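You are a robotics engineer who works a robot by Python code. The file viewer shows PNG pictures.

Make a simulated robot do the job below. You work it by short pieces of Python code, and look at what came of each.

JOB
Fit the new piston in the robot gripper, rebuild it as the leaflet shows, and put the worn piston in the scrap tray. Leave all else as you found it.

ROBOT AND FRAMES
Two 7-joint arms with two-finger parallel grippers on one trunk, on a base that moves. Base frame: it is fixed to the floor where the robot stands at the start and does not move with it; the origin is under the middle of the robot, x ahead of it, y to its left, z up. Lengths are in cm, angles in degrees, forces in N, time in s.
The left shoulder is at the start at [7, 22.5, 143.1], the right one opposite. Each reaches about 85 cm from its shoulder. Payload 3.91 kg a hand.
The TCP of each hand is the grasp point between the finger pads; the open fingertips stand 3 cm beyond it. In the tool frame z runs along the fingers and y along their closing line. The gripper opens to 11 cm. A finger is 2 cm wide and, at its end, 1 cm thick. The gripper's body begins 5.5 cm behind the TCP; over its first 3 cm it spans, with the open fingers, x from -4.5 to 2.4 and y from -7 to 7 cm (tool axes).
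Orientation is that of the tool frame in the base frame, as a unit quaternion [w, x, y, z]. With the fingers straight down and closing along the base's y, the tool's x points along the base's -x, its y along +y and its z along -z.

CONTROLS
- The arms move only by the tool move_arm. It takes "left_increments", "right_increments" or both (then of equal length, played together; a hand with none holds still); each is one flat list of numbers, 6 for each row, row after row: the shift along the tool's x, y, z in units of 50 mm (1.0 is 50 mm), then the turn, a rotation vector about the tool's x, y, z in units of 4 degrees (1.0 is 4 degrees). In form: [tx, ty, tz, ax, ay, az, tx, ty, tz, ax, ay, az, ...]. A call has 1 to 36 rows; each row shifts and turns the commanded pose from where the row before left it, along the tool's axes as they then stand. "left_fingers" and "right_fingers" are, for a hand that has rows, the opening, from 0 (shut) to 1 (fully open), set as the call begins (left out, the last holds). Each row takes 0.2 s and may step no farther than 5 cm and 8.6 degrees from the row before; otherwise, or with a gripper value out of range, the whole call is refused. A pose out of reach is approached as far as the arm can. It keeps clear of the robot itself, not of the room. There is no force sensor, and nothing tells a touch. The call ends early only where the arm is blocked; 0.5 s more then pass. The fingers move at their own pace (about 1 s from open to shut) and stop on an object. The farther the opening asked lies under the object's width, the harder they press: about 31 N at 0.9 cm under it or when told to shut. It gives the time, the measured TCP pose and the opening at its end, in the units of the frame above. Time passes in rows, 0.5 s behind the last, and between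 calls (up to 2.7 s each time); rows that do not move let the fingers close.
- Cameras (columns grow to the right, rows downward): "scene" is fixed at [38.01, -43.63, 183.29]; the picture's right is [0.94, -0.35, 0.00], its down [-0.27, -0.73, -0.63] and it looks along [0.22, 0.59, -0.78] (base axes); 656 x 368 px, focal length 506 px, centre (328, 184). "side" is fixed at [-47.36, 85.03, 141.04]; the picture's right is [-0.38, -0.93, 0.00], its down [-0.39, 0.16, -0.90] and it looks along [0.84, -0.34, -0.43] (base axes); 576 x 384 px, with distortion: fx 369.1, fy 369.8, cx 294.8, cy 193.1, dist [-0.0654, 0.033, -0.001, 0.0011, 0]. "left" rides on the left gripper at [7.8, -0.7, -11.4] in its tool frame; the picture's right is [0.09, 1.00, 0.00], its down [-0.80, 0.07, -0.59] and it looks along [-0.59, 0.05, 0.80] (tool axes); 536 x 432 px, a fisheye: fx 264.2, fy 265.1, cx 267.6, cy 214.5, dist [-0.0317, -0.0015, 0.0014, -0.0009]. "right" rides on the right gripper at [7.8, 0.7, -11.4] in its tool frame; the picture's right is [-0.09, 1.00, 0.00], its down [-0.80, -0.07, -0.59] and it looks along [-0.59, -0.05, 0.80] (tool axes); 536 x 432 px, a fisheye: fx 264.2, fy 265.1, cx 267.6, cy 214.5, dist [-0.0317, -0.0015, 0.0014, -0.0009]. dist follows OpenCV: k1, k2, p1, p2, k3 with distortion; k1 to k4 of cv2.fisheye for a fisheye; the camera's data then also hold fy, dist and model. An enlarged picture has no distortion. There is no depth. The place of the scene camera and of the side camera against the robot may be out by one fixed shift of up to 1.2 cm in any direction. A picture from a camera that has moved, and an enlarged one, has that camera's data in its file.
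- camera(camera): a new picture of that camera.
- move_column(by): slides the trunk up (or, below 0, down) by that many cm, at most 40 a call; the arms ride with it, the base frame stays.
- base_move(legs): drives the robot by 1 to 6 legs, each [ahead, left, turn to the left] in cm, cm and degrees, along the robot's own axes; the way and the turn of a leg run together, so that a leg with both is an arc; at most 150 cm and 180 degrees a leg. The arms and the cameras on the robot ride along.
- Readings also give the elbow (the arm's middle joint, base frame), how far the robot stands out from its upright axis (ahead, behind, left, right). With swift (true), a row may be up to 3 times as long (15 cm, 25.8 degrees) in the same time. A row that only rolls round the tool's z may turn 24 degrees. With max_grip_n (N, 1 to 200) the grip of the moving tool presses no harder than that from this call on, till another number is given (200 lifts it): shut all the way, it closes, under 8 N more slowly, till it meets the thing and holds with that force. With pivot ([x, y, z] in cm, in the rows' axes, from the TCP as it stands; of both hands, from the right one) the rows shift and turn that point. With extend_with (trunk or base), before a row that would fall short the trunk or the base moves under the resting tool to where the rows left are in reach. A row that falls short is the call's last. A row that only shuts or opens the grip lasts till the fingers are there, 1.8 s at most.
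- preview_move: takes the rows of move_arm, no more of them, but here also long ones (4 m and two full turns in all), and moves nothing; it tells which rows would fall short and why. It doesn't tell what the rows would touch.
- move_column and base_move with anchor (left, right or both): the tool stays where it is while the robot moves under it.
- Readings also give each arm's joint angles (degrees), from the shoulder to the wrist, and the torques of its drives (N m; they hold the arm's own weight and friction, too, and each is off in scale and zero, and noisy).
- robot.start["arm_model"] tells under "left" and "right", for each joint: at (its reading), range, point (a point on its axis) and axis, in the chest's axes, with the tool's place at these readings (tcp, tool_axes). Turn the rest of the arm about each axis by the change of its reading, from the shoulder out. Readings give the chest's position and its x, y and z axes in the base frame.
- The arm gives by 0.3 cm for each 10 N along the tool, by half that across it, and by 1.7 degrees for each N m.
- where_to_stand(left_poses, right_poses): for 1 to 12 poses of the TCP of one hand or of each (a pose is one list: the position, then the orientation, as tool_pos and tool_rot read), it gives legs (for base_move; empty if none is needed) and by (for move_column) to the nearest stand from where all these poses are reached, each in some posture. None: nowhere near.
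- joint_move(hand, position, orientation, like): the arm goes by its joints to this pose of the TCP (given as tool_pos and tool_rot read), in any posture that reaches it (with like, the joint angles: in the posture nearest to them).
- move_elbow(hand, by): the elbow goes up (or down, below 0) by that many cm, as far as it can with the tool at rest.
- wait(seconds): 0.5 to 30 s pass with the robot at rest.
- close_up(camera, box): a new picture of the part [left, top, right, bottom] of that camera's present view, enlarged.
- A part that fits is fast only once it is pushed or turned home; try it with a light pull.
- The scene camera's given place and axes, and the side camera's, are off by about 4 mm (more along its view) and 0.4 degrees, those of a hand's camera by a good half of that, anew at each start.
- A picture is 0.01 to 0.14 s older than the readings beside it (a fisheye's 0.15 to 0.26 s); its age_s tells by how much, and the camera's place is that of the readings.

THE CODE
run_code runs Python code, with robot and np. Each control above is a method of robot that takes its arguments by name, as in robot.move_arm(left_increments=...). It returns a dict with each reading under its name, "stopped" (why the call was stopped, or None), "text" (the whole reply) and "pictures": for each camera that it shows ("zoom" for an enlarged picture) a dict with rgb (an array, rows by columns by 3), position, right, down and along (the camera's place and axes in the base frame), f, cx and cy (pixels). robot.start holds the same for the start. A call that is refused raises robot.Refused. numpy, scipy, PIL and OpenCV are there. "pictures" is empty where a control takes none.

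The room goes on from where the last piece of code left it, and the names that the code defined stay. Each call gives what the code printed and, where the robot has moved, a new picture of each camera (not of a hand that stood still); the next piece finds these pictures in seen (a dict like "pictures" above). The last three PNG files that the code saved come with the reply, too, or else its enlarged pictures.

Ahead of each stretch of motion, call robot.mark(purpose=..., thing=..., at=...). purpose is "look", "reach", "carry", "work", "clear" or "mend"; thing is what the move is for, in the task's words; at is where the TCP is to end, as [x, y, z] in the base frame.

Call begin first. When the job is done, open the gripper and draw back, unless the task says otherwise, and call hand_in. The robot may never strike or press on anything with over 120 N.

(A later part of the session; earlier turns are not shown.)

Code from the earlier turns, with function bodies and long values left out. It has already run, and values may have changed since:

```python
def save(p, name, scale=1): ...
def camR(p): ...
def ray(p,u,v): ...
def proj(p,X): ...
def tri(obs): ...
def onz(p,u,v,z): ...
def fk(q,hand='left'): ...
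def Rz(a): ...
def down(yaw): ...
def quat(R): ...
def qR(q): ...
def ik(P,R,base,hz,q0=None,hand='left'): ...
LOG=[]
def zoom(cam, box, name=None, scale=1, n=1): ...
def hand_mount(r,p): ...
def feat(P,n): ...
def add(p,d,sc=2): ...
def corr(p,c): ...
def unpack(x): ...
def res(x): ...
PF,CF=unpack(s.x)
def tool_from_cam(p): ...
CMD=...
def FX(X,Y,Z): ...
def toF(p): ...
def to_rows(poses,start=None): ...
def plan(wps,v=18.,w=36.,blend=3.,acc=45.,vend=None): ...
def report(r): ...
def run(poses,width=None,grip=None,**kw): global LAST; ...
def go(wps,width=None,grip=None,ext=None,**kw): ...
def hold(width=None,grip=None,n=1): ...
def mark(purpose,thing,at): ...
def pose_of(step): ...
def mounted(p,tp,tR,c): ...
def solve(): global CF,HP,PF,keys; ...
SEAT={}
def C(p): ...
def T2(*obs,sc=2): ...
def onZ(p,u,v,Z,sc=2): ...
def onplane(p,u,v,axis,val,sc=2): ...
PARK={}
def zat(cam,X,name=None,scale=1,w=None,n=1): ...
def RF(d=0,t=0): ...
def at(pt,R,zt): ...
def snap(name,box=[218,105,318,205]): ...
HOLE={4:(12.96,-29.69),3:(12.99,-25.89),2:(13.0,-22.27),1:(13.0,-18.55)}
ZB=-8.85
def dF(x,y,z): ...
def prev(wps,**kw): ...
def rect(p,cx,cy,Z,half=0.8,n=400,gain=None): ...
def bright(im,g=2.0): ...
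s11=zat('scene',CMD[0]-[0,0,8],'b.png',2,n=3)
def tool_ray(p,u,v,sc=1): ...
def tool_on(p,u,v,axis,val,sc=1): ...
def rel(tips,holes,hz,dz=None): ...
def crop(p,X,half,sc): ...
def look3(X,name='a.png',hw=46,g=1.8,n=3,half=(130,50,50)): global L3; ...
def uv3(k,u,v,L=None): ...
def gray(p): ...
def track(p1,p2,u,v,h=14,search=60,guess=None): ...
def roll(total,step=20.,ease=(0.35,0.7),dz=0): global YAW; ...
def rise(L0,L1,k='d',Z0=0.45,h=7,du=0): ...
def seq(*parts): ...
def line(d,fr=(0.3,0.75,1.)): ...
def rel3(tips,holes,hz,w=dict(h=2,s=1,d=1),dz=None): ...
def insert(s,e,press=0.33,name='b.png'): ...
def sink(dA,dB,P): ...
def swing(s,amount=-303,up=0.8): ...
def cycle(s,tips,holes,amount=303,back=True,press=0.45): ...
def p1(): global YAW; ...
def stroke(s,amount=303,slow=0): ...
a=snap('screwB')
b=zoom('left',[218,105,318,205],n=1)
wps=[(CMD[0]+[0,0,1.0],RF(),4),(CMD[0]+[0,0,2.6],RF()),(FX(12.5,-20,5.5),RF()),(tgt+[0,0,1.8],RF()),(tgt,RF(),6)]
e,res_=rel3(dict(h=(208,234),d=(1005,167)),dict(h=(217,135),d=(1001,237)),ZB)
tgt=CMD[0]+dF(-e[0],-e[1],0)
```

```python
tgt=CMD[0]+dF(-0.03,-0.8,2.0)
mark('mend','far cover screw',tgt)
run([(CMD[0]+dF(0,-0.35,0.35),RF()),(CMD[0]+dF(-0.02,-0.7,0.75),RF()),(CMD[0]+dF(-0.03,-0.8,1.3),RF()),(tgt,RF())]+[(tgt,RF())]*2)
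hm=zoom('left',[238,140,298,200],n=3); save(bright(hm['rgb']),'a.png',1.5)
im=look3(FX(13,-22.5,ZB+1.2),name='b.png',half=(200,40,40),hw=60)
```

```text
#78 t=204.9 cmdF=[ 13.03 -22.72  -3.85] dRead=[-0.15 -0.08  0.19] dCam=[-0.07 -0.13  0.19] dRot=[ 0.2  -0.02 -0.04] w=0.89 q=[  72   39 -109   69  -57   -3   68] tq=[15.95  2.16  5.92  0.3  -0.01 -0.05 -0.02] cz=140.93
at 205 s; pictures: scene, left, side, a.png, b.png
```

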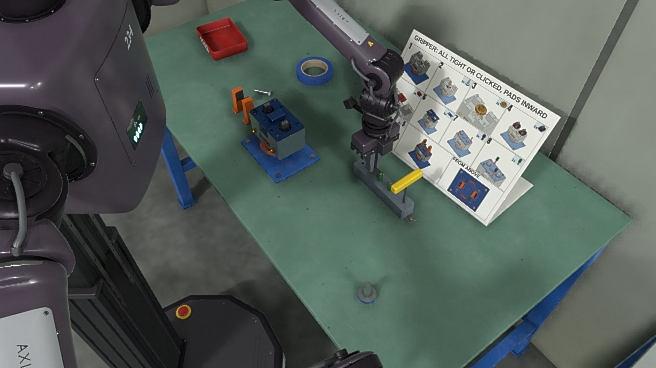

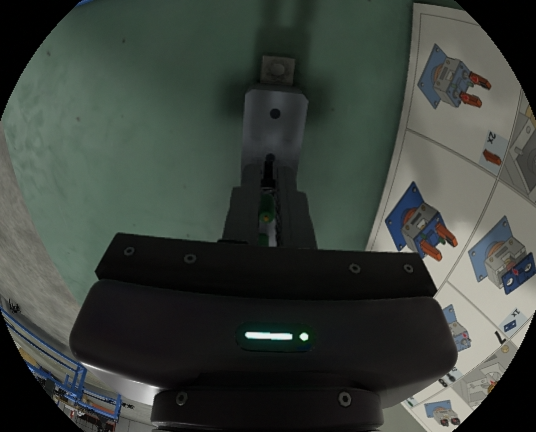

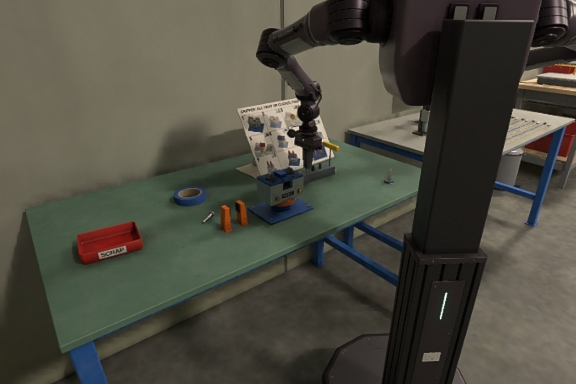

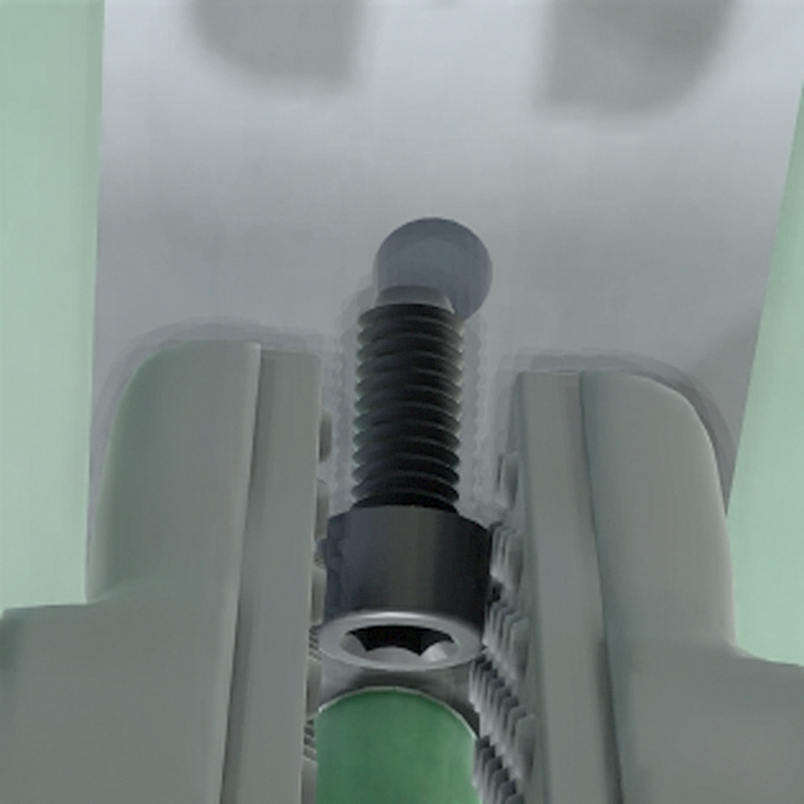

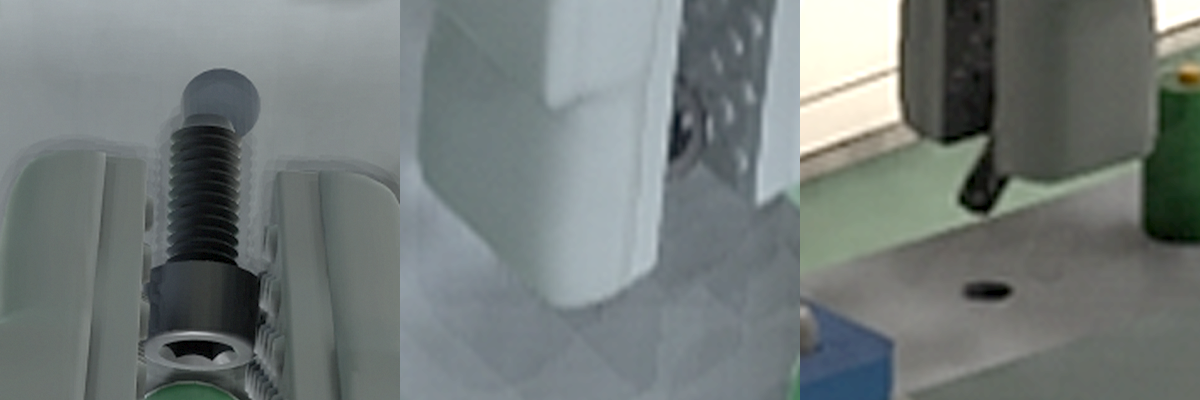

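```python
o,d1=tool_ray(hm,319,640,1.5); _,d2=tool_ray(hm,487,644,1.5); _,dc=tool_ray(hm,403,641,1.5); _,da=tool_ray(hm,404,611,1.5); _,db=tool_ray(hm,402,671,1.5)
wid=np.arccos(d1@d2); hei=np.arccos(da@db); view=np.degrees(np.arctan2(-dc[0],dc[2]))
print('dist',1/wid,'head top',o+dc/wid,'view',view,'lean',np.degrees(np.arccos(hei/wid))-view)
tipF=T2((hm,413/1.5,302/1.5),(L3['d'],*uv3('d',972,204)),sc=1); print(tipF)
tipT=CMD[1].T@(FX(*tipF[0])-CMD[0]); print('tip in tool',tipT)
print('hole: hand',onZ(hm,433,273,ZB,1.5),'side',onZ(L3['d'],*uv3('d',987,291),ZB,1))
# earlier upright grip, for the head's place
hb=SEAT['screwB']['h']; o,d1=tool_ray(hb,232,438); _,d2=tool_ray(hb,304,441); _,dc=tool_ray(hb,268,440); print(o+dc/np.arccos(d1@d2), tool_on(hb,268,440,2,2.4))
```

```text
dist 17.928861615779994 head top [-1.19  0.11  3.65] view 30.952927525404675 lean 38.206262285431805
(array([ 12.95, -21.85,  -7.56]), [0.1, 0.1])
tip in tool [ 0.86 -0.08  3.71]
hole: hand [ 13.15 -22.15  -8.85] side [ 12.94 -22.24  -8.85]
[-1.07  0.09  4.02] [-0.13  0.01  2.4 ]
at 205 s; pictures: none, as the robot has not moved
```

```python
tipT=tool_on(hm,413,302,2,3.95,1.5); print(tipT)
R=RF(0,38)
tgt=FX(13.06,-22.17,ZB+0.45)-R@tipT
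p_now=CMD[0]+CMD[1]@tipT
wps=[(p_now+(FX(13.06,-22.17,ZB+0.9)-p_now)*k-RF(0,38*k)@tipT,RF(0,38*k)) for k in (0.33,0.66,1.0)]+[(tgt,R,2)]
assert prev(wps,blend=.5,w=30)
mark('mend','far cover screw',tgt)
run(plan(wps,blend=.5,w=30)+[(tgt,R)]*2)
im=look3(FX(13,-22.27,ZB+0.4),name='b.png',half=(150,30,30),hw=50)
```

```text
[ 0.85 -0.02  3.95]
every row is in reach
#79 t=207.4 cmdF=[ 13.08 -20.41  -4.77] dRead=[-0.15 -0.09  0.24] dCam=[ 0.02 -0.03  0.15] dRot=[ 0.18 -0.1  -0.2 ] w=0.89 q=[  57   61 -104   78  -13   15   55] tq=[11.34  6.53  5.81  1.45  0.95  0.13  0.03] cz=140.83
at 207 s; pictures: scene, left, side, b.png
```

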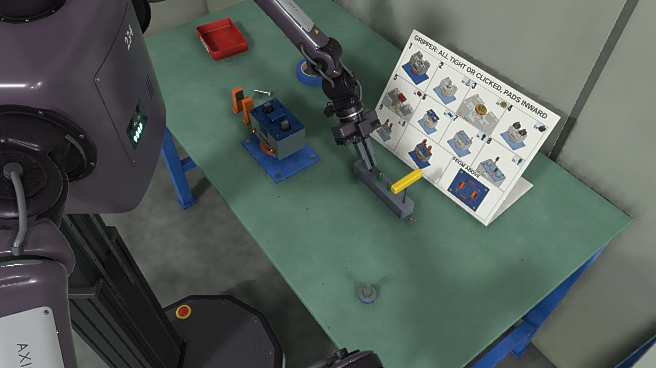

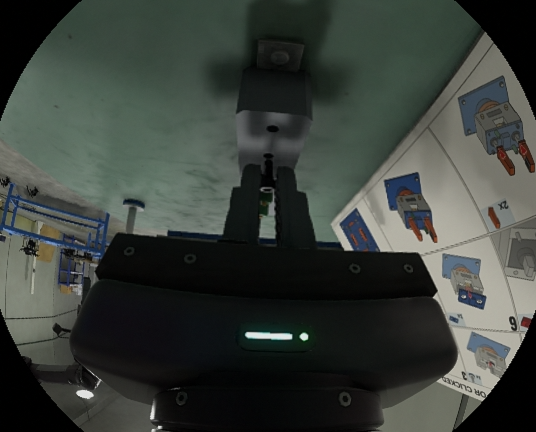

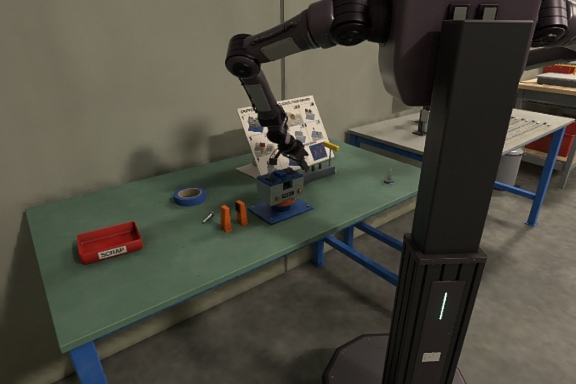

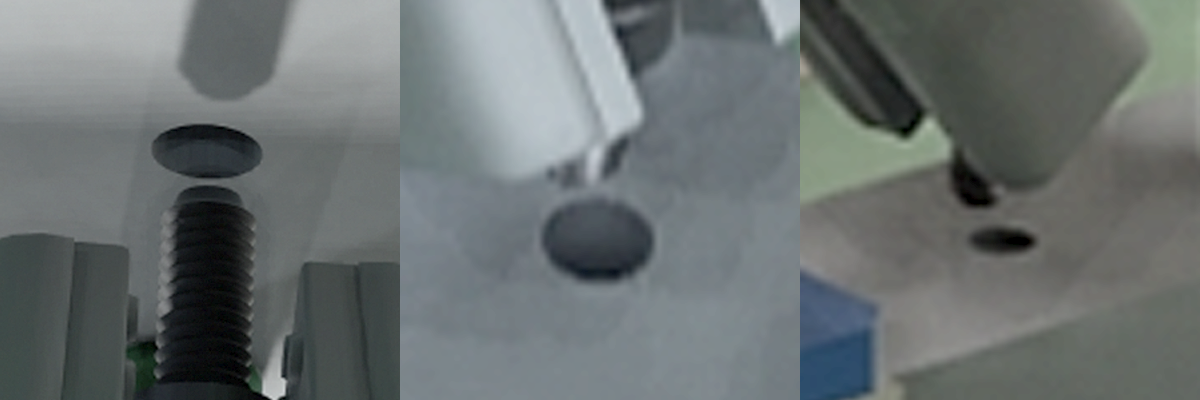

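```python
e,res_=rel3(dict(h=(208,197),s=(587,160),d=(978,200)),dict(h=(207,151),s=(598,239),d=(1002,240)),ZB); print(e,np.abs(res_).max())
assert np.abs(res_).max()<0.06
tgt=CMD[0]+dF(-e[0],-e[1],-e[2]+0.15)
mark('mend','far cover screw',tgt)
run(line(tgt-CMD[0],(0.4,0.85,1,1,1)))
im=look3(FX(13,-22.27,ZB+0.4),name='b.png',half=(150,30,30),hw=50)
```

```text
[0.03 0.27 0.47] 0.046
#80 t=208.5 cmdF=[ 13.06 -20.67  -5.09] dRead=[-0.12 -0.09  0.19] dCam=[ 0.01 -0.05  0.24] dRot=[ 0.16 -0.08 -0.05] w=0.89 q=[  57   60 -104   78  -13   15   55] tq=[11.47  5.64  5.76  1.25  1.    0.27  0.03] cz=140.83
at 209 s; pictures: scene, side, b.png
```

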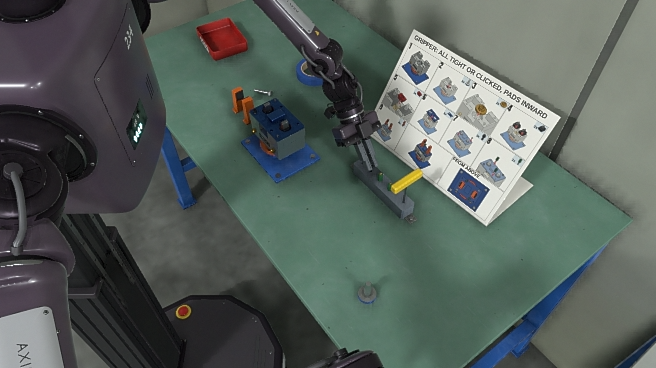

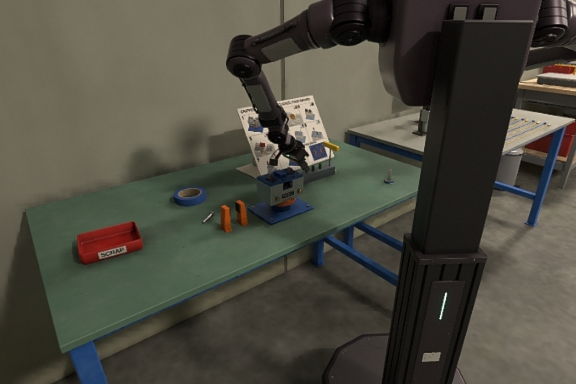

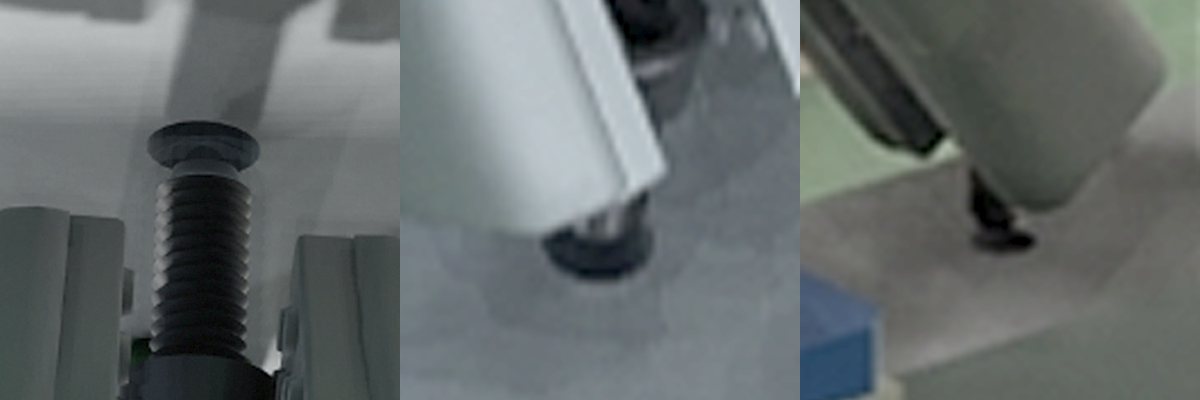

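```python
tgt=CMD[0]+dF(0,-0.04,-0.76)
mark('mend','far cover screw',tgt)
run(line(tgt-CMD[0],(0.2,0.45,0.75,1,1,1)))
im=look3(FX(13,-22.27,ZB+0.4),name='b.png',half=(150,30,30),hw=50)
```

```text
#81 t=209.8 cmdF=[ 13.06 -20.71  -5.85] dRead=[-0.08 -0.07  0.26] dCam=[-0.09 -0.12  0.26] dRot=[ 0.14  0.01 -0.17] w=0.89 q=[  56   59 -104   76  -12   16   55] tq=[10.1   6.39  5.35  1.56  1.    0.06 -0.07] cz=140.95
at 210 s; pictures: scene, left, side, b.png
```

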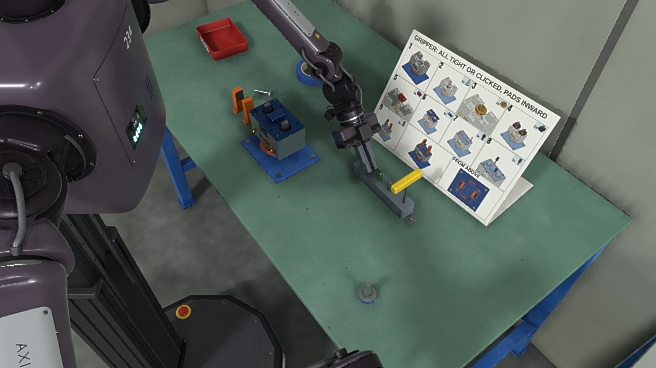

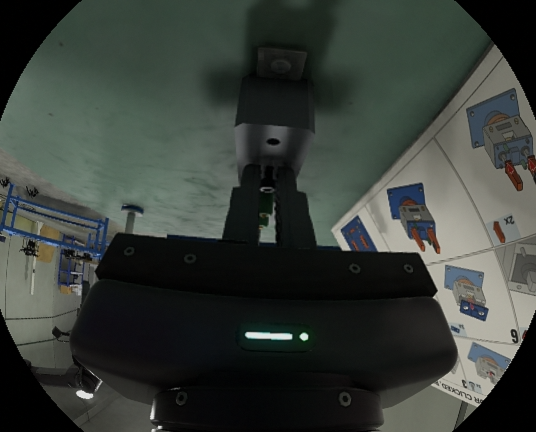

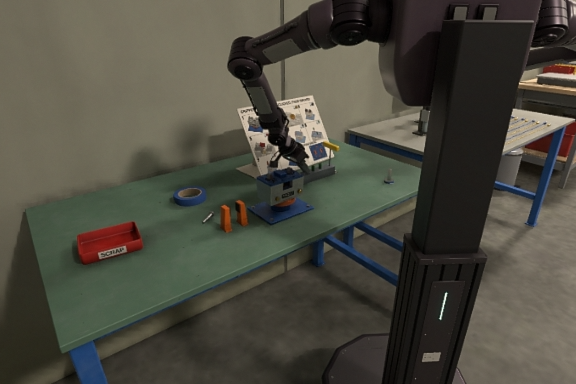

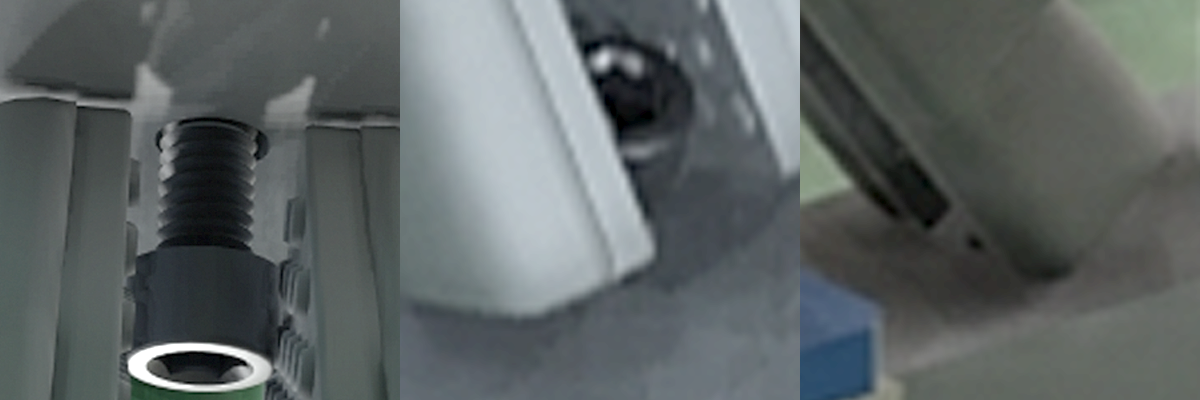

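```python
mark('clear','far cover screw',CMD[0])
hold(width=1.4,n=3)
im=look3(FX(13,-22.27,ZB+0.4),name='b.png',half=(150,30,30),hw=50)
```

```text
#82 t=211.0 cmdF=[ 13.06 -20.71  -5.85] dRead=[-0.07 -0.03  0.22] dCam=[-0.06  0.04  0.13] dRot=[ 0.14 -0.08 -0.1 ] w=1.4 q=[  56   59 -104   76  -12   16   55] tq=[10.41  5.35  5.46  1.03  0.88  0.18 -0.08] cz=140.95
at 211 s; pictures: scene, left, side, b.png
```

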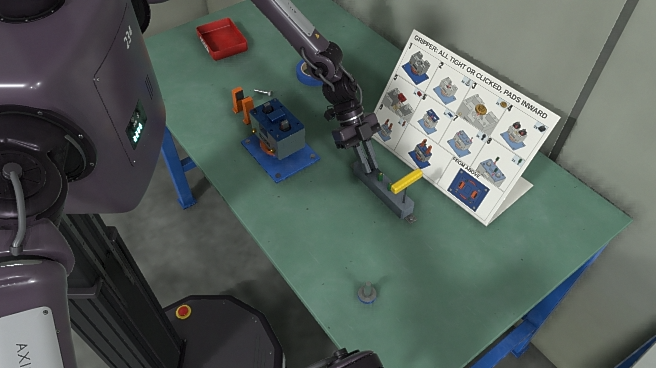

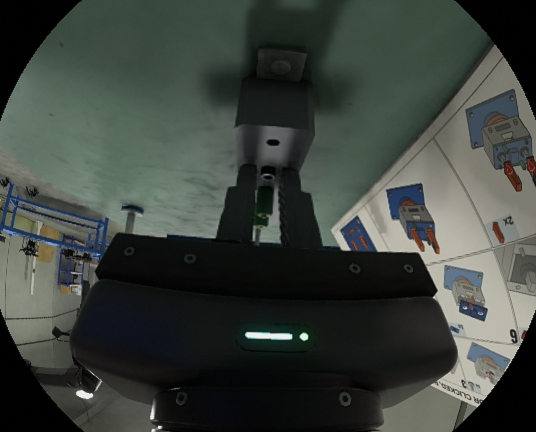

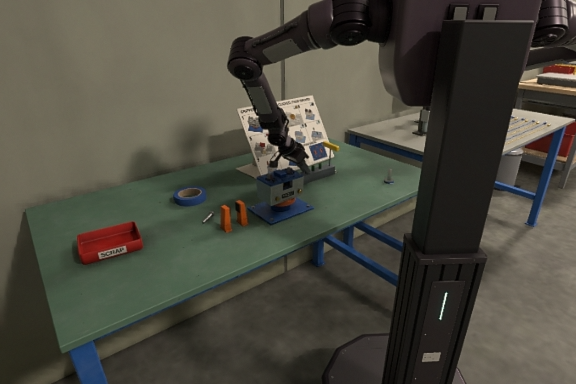

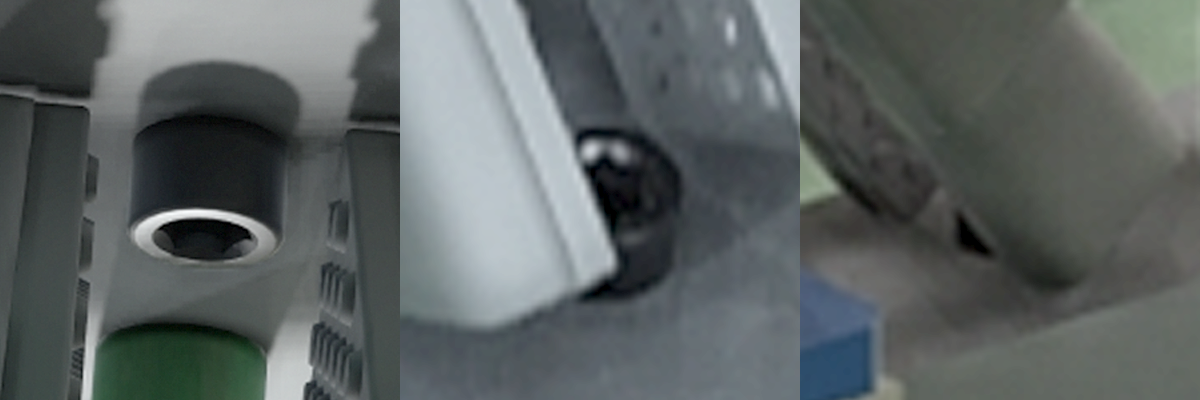

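```python
tgt=FX(-3.2,4.87,3.3)
wps=[(CMD[0]+[0,0,2],R,6),(FX(12,-19,4),RF(-10,15)),(FX(6,-8,8.0),RF(-50,0)),(tgt+[0,0,3.6],RF(-100)),(tgt+[0,0,1.3],RF(-100),8),(tgt,RF(-100),3)]
kw=dict(blend=[1,3,3,1,0],w=41)
assert prev(wps,**kw)
mark('reach','near cover screw',tgt)
run(plan(wps,**kw)+[(tgt,RF(-100))]*2,width=1.9); YAW=-100.
im=look3(FX(-3.25,4.8,1.0),half=(200,50,50),hw=60)
```

```text
every row is in reach
#83 t=215.9 cmdF=[-3.2   4.87  3.3 ] dRead=[-0.12 -0.    0.19] dCam=[-0.11 -0.04  0.1 ] dRot=[ 0.22 -0.17  0.21] w=1.89 q=[  79  105 -121  124  -52  -20  -51] tq=[ 0.73  3.18  4.73  3.08  0.08 -0.04 -0.01] cz=140.69
at 216 s; pictures: scene, left, side, a.png
```

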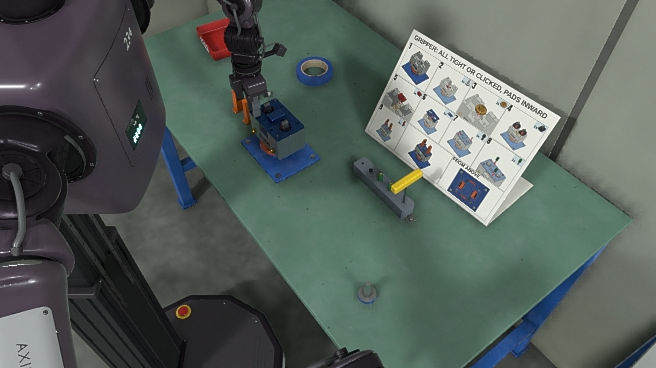

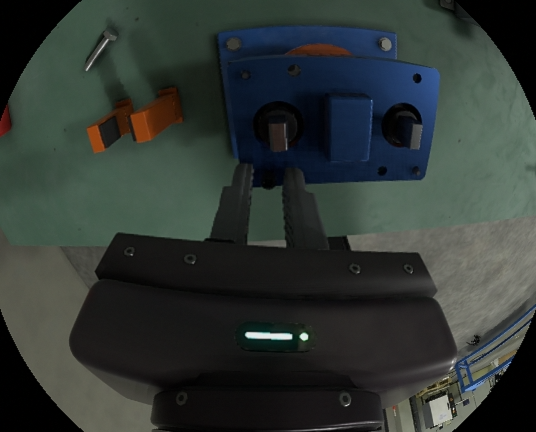

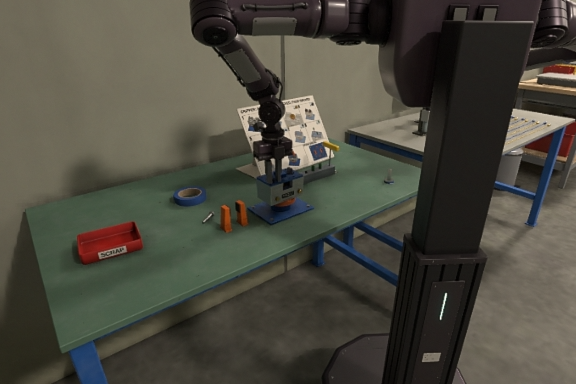

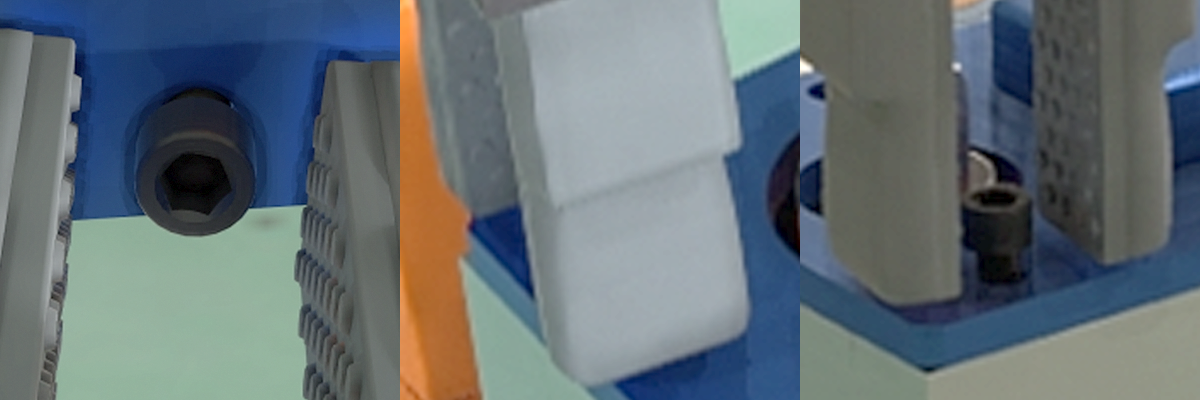

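```python
pt=tool_on(L3['h'],*uv3('h',195,187),2,2.45); print(pt)
assert np.abs(pt[:2]).max()<0.3
tgt=CMD[0]+CMD[1]@np.array([pt[0],pt[1],0.05])
mark('reach','near cover screw',tgt)
run([(tgt,CMD[1])])
hold(width=0)
a=zoom('left',[218,105,318,205],n=1)
mark('work','near cover screw',CMD[0])
run(roll(100,step=15)+[(CMD[0],RF(0))])
b=snap('screwA')
mark('carry','near cover screw',CMD[0]+[0,0,0.5])
run(line([0,0,0.5],(0.25,0.6,1,1,1)))
c=zoom('left',[218,105,318,205],n=1)
save(bright(np.hstack([a['rgb'][250:,120:420],b['rgb'][250:,120:420],c['rgb'][250:,120:420]]),1.7),'a.png',1.3)
im=look3(FX(-3.25,4.8,1.0),name='b.png',half=(200,50,50),hw=60)
```

```text
[-0.01  0.03  2.45]
#84 t=216.2 cmdF=[-3.21  4.84  3.25] dRead=[-0.12  0.02  0.26] dCam=[-0.11 -0.01  0.17] dRot=[ 0.19 -0.19  0.21] w=1.89 q=[  79  105 -121  124  -52  -20  -51] tq=[1.63 2.58 4.58 2.67 0.02 0.04 0.07] cz=140.69 
#85 t=217.0 cmdF=[-3.21  4.84  3.25] dRead=[-0.09 -0.    0.21] dCam=[-0.09 -0.03  0.11] dRot=[ 0.19 -0.13  0.2 ] w=0.87 q=[  79  104 -122  124  -52  -20  -51] tq=[ 0.61  3.29  4.77  2.58 -0.09 -0.21 -0.07] cz=140.69 
#86 t=219.2 cmdF=[-3.21  4.84  3.25] dRead=[ 0.04 -0.18  0.19] dCam=[-0.14 -0.05  0.04] dRot=[0.02 0.02 0.32] w=0.87 q=[  78  104 -121  124  -52  -20   49] tq=[-0.19  3.5   2.62  2.43 -0.8   0.08  0.01] cz=140.69 
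#87 t=220.2 cmdF=[-3.21  4.84  3.75] dRead=[-0.09 -0.02  0.19] dCam=[-0.09  0.02  0.09] dRot=[0.15 0.35 0.13] w=0.87 q=[  79  105 -120  125  -53  -19   49] tq=[ 0.94  2.31  4.55  2.35 -0.12  0.01  0.01] cz=140.69
at 220 s; pictures: scene, left, side, a.png, b.png
```

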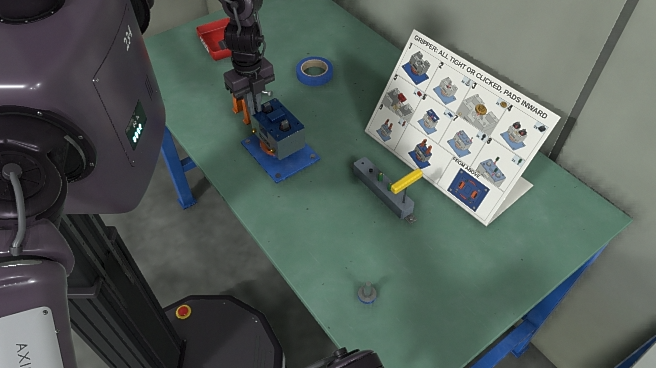

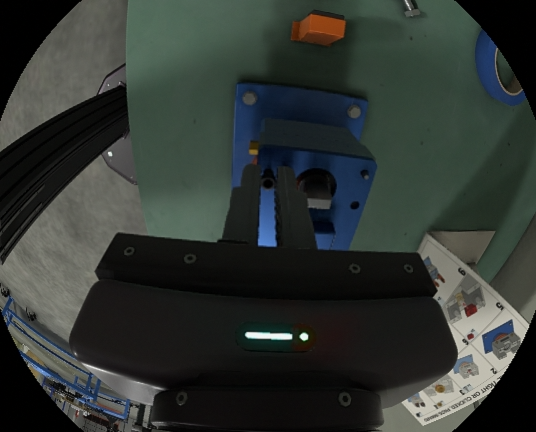

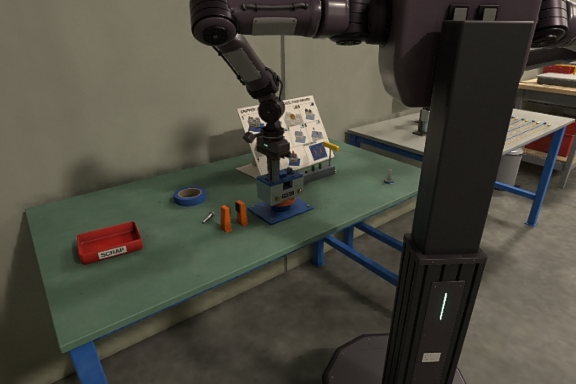

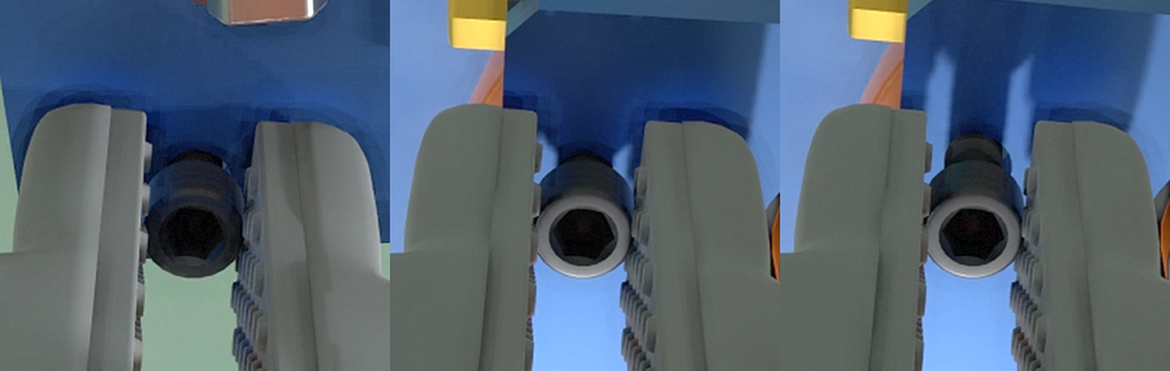

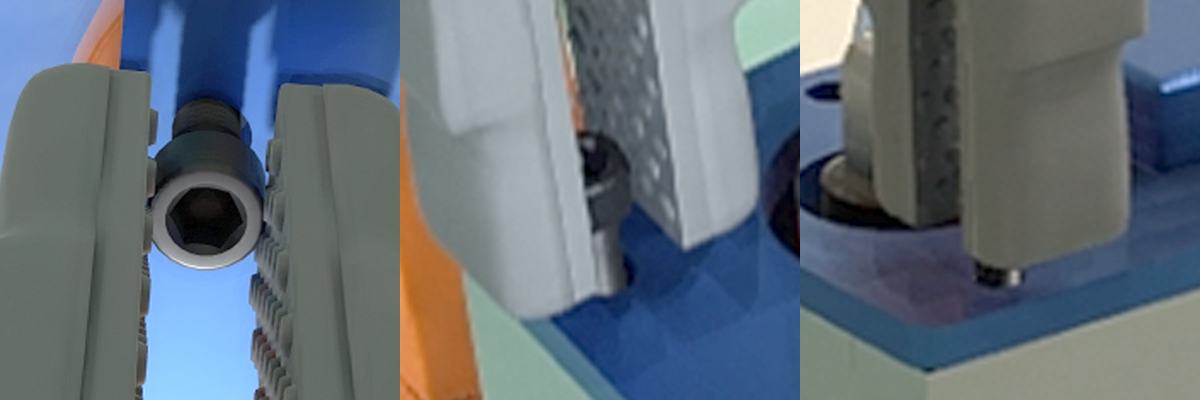

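```python
h1_=onZ(s11,117,209,ZB)-onZ(s11,213,301,ZB)+np.array([13.0,-22.27,0]); print(h1_); HOLE[1]=tuple(h1_[:2])
R=RF(-42)
tgt=FX(HOLE[1][0]+0.08,HOLE[1][1]+0.08,-4.1)
wps=[(CMD[0]+[0,0,1.0],RF(),3),(CMD[0]+[0,0,3.8],RF(-3)),(FX(11,-15,7.3),RF(-35)),(tgt+[0,0,2.5],R),(tgt,R,6)]
kw=dict(blend=[0,1,4,1])
assert prev(wps,**kw)
mark('carry','near cover screw',tgt)
run(plan(wps,**kw)+[(tgt,R)]*2); YAW=-42.
im=look3(FX(*HOLE[1],ZB+0.4),half=(150,30,30),hw=50)
```

```text
[ 13.02 -19.07   0.  ]
every row is in reach
#88 t=224.1 cmdF=[ 13.1  -18.99  -4.1 ] dRead=[-0.13 -0.23  0.23] dCam=[-0.05 -0.1   0.08] dRot=[-0.03 -0.02  0.21] w=0.87 q=[  74   44 -114   74  -53   -2   26] tq=[15.19  2.95  5.75  0.51 -0.07 -0.08 -0.04] cz=140.9
at 224 s; pictures: scene, left, side, a.png
```

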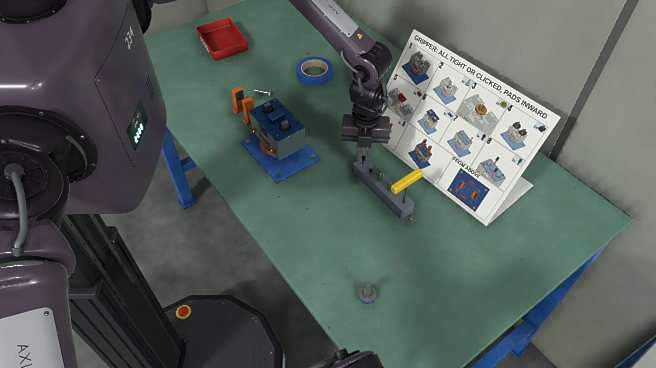

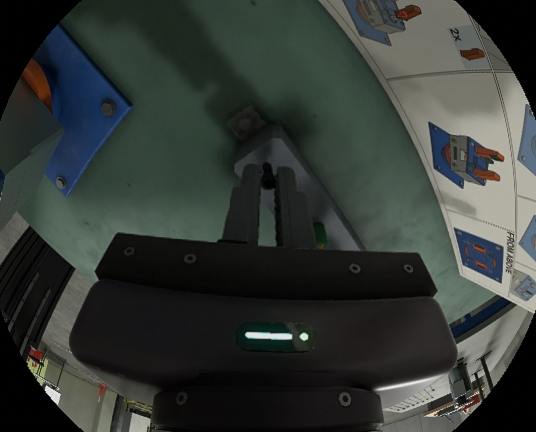

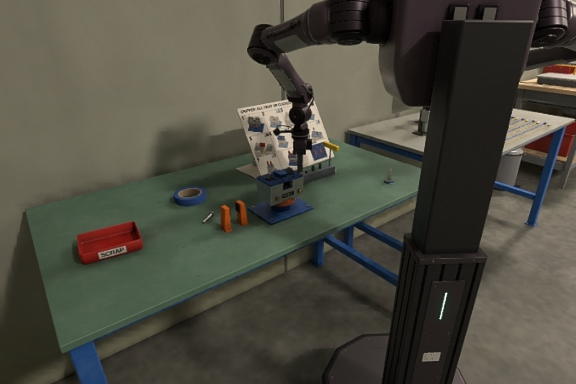

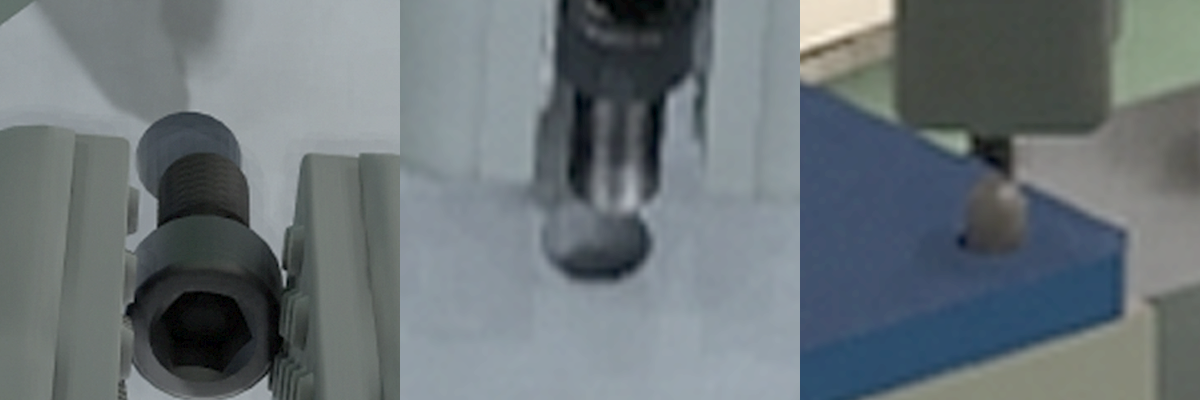

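```python
e,res_=rel3(dict(h=(204,193),s=(614,180)),dict(h=(189,158),s=(597,239)),ZB); print(e,np.abs(res_).max())
assert np.abs(res_).max()<0.04
mark('carry','near cover screw',CMD[0]+dF(-e[0],-e[1],-e[2]-0.1))
run([(CMD[0]+dF(-e[0],-e[1],-0.15),R),(CMD[0]+dF(-e[0],-e[1],-e[2]+0.1),R)]+[(CMD[0]+dF(-e[0],-e[1],-e[2]-0.1),R)]*3)
im=look3(FX(*HOLE[1],ZB+0.4),half=(150,30,30),hw=50)
```

```text
[ 0.09 -0.05  0.55] 0.013
#89 t=225.2 cmdF=[ 13.01 -18.94  -4.75] dRead=[-0.08 -0.07  0.15] dCam=[-0.05 -0.17  0.03] dRot=[ 0.07 -0.09  0.13] w=0.87 q=[  74   44 -114   73  -52   -2   26] tq=[15.01  2.82  5.52  1.    0.06 -0.08 -0.04] cz=140.9
at 225 s; pictures: scene, left, side, a.png
```

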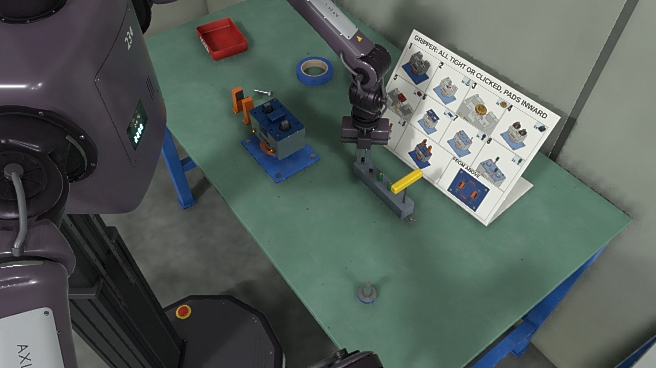

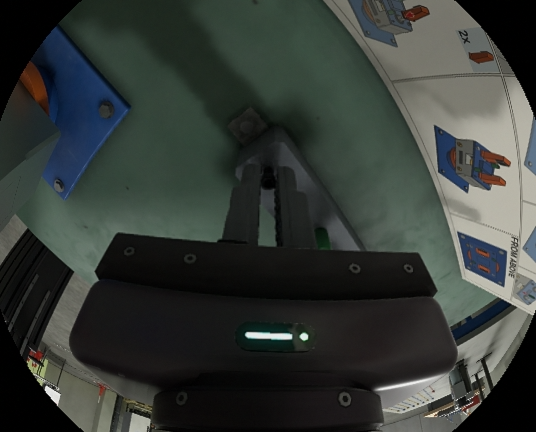

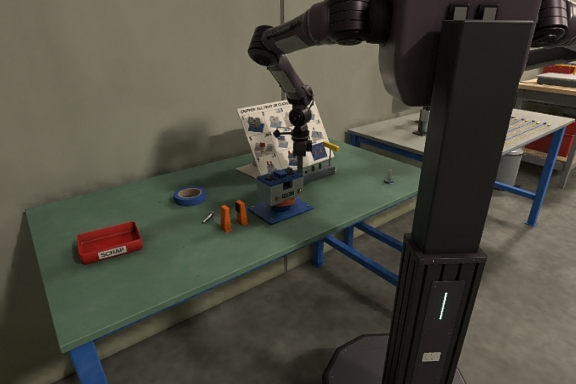

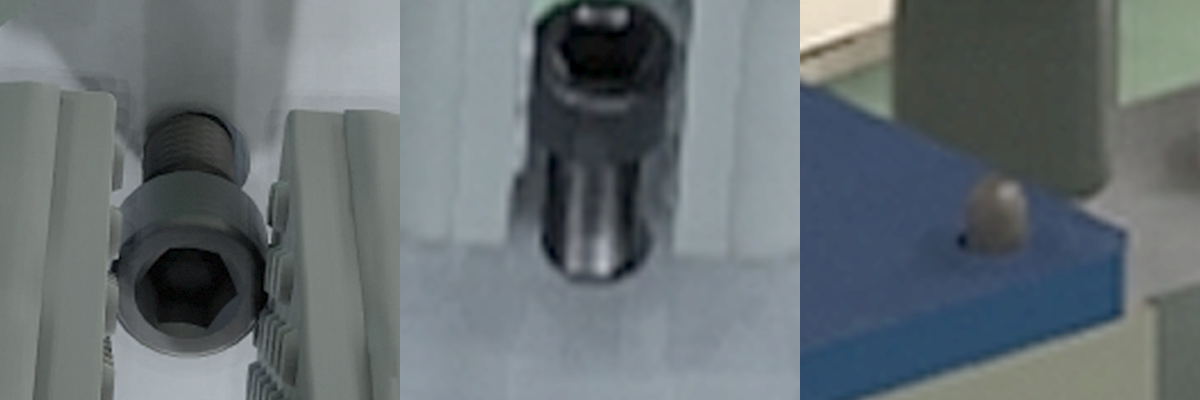

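```python
tgt=CMD[0]+CMD[1]@np.array([0,0.04,1.05])
mark('carry','near cover screw',tgt)
run(line(tgt-CMD[0],(0.2,0.5,0.8,1,1)))
assert LOG[-1]['pc'][2]-CMD[0][2]<0.45
PARK['screwA']=(CMD[0].copy(),CMD[1].copy())
mark('clear','near cover screw',CMD[0]+[0,0,3])
hold(width=2.0)
a=zoom('left',[218,105,318,205],'b.png')
tgt=FX(0.07,0.06,2.95)
wps=[(CMD[0]+[0,0,2],R,8),(FX(11,-16,6.5),RF(-30)),(tgt+[0,0,3.6],RF()),(tgt+[0,0,1.3],RF(),8),(tgt,RF(),4)]
kw=dict(blend=[1,4,1.1,0],w=41)
assert prev(wps,**kw)
mark('reach','cover',tgt)
run(plan(wps,**kw)+[(tgt,RF())]*2,width=5.2); YAW=0.
hc=zoom('left',[168,40,368,240],'a.png',2,n=2)
```

```text
#90 t=226.3 cmdF=[ 13.04 -18.97  -5.8 ] dRead=[-0.08 -0.17  0.19] dCam=[-0.09 -0.09  0.25] dRot=[-0.07 -0.04  0.16] w=0.87 q=[  72   43 -114   71  -51   -2   26] tq=[13.47  1.83  5.21  0.29  0.17 -0.14  0.  ] cz=140.91 
#91 t=227.2 cmdF=[ 13.04 -18.97  -5.8 ] dRead=[-0.31 -0.19  0.31] dCam=[-0.19 -0.13  0.2 ] dRot=[-0.01  0.1   0.17] w=1.97 q=[  73   42 -116   71  -50   -1   26] tq=[13.55  2.65  4.86 -0.41 -0.05 -0.27 -0.03] cz=141.04 
every row is in reach
#92 t=230.7 cmdF=[0.07 0.06 2.95] dRead=[-0.22 -0.12  0.12] dCam=[-0.21  0.01  0.24] dRot=[ 0.24 -0.11 -0.04] w=5.19 q=[  74   92 -114  119  -54  -18   58] tq=[ 3.31  3.13  4.79  2.83  0.02 -0.04  0.07] cz=141.19
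at 231 s; pictures: scene, left, side, b.png, a.png
```

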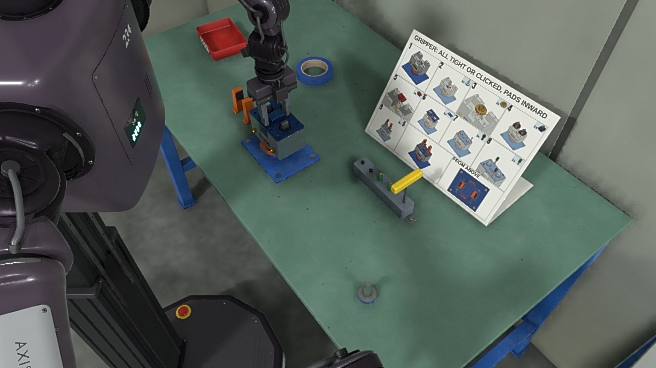

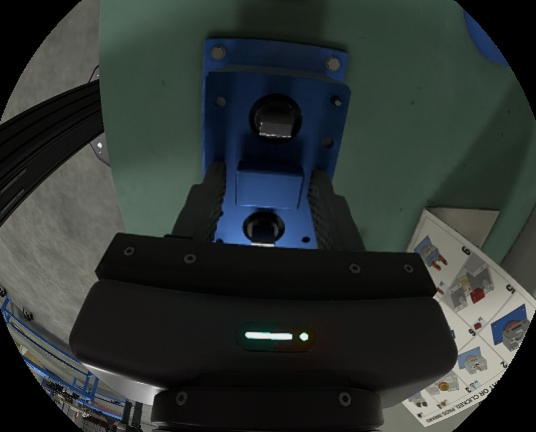

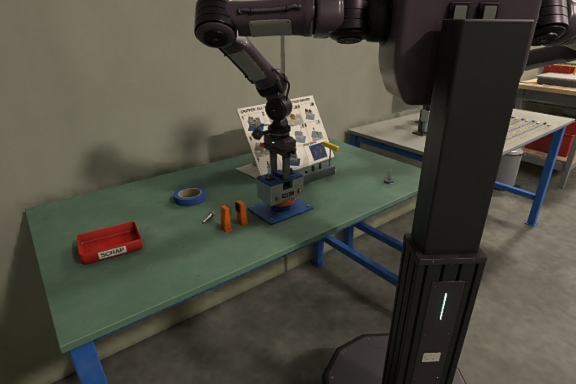

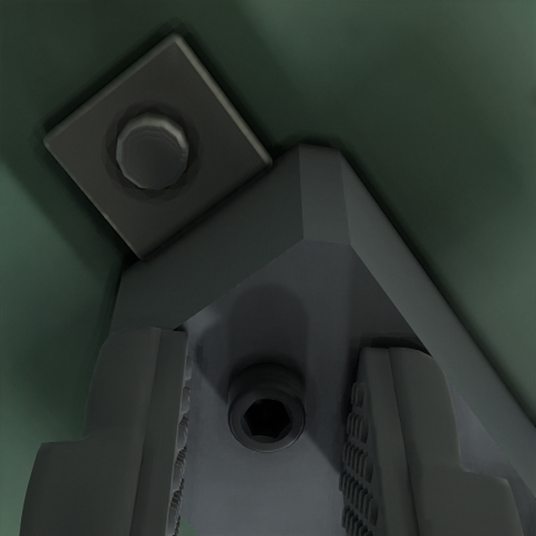

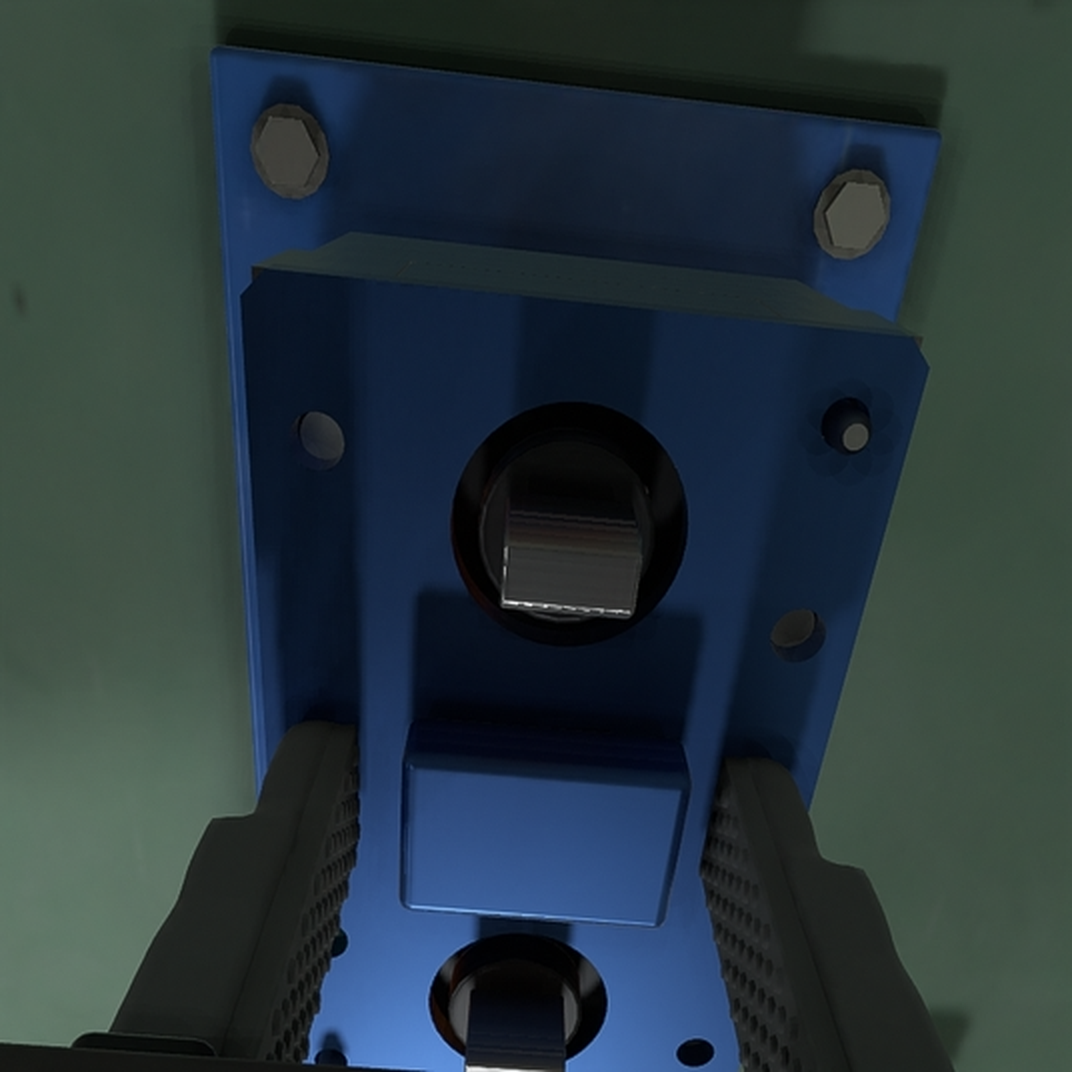

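```python
bc=0.5*(tool_on(hc,404,765,2,2.2,2)+tool_on(hc,689,785,2,2.2,2)); bc2=0.5*(tool_on(hc,402,907,2,2.2,2)+tool_on(hc,663,926,2,2.2,2)); print(bc,bc2)
c=(bc+bc2)/2
run([(CMD[0]+dF(c[1],0,0),RF())])
hold(width=0)
a=snap('cover',[168,40,368,240])
mark('work','cover',CMD[0]+[0,0,0.8])
run(line([0,0,0.8],(0.15,0.35,0.65,1,1,1)))
b=zoom('left',[168,40,368,240])
save(bright(np.hstack([a['rgb'],b['rgb']]),1.4),'a.png')
d=zat('side',FX(0,0,0),'b.png')
```

```text
[0.82 0.1  2.2 ] [-1.62  0.12  2.2 ]
#93 t=231.0 cmdF=[0.18 0.06 2.95] dRead=[-0.32 -0.12  0.12] dCam=[-0.25 -0.01  0.12] dRot=[ 0.33  0.03 -0.12] w=5.23 q=[  74   91 -114  119  -54  -18   58] tq=[ 4.52  3.08  5.34  1.97  0.3  -0.16 -0.15] cz=141.19 
#94 t=232.3 cmdF=[0.18 0.06 2.95] dRead=[-0.23 -0.15  0.18] dCam=[-0.12 -0.12  0.09] dRot=[0.26 0.05 0.17] w=3.93 q=[  74   91 -114  119  -54  -18   59] tq=[ 3.19  3.85  4.58  2.33  0.03 -0.14  0.08] cz=141.19 
#95 t=233.5 cmdF=[0.18 0.06 3.75] dRead=[-0.17 -0.13  0.11] dCam=[-0.1  -0.1  -0.04] dRot=[-0.11 -0.02  0.03] w=3.93 q=[  74   92 -113  120  -55  -18   58] tq=[ 4.21  3.82  5.3   1.32 -0.41 -0.47  0.13] cz=141.13
at 234 s; pictures: scene, left, side, a.png, b.png
```

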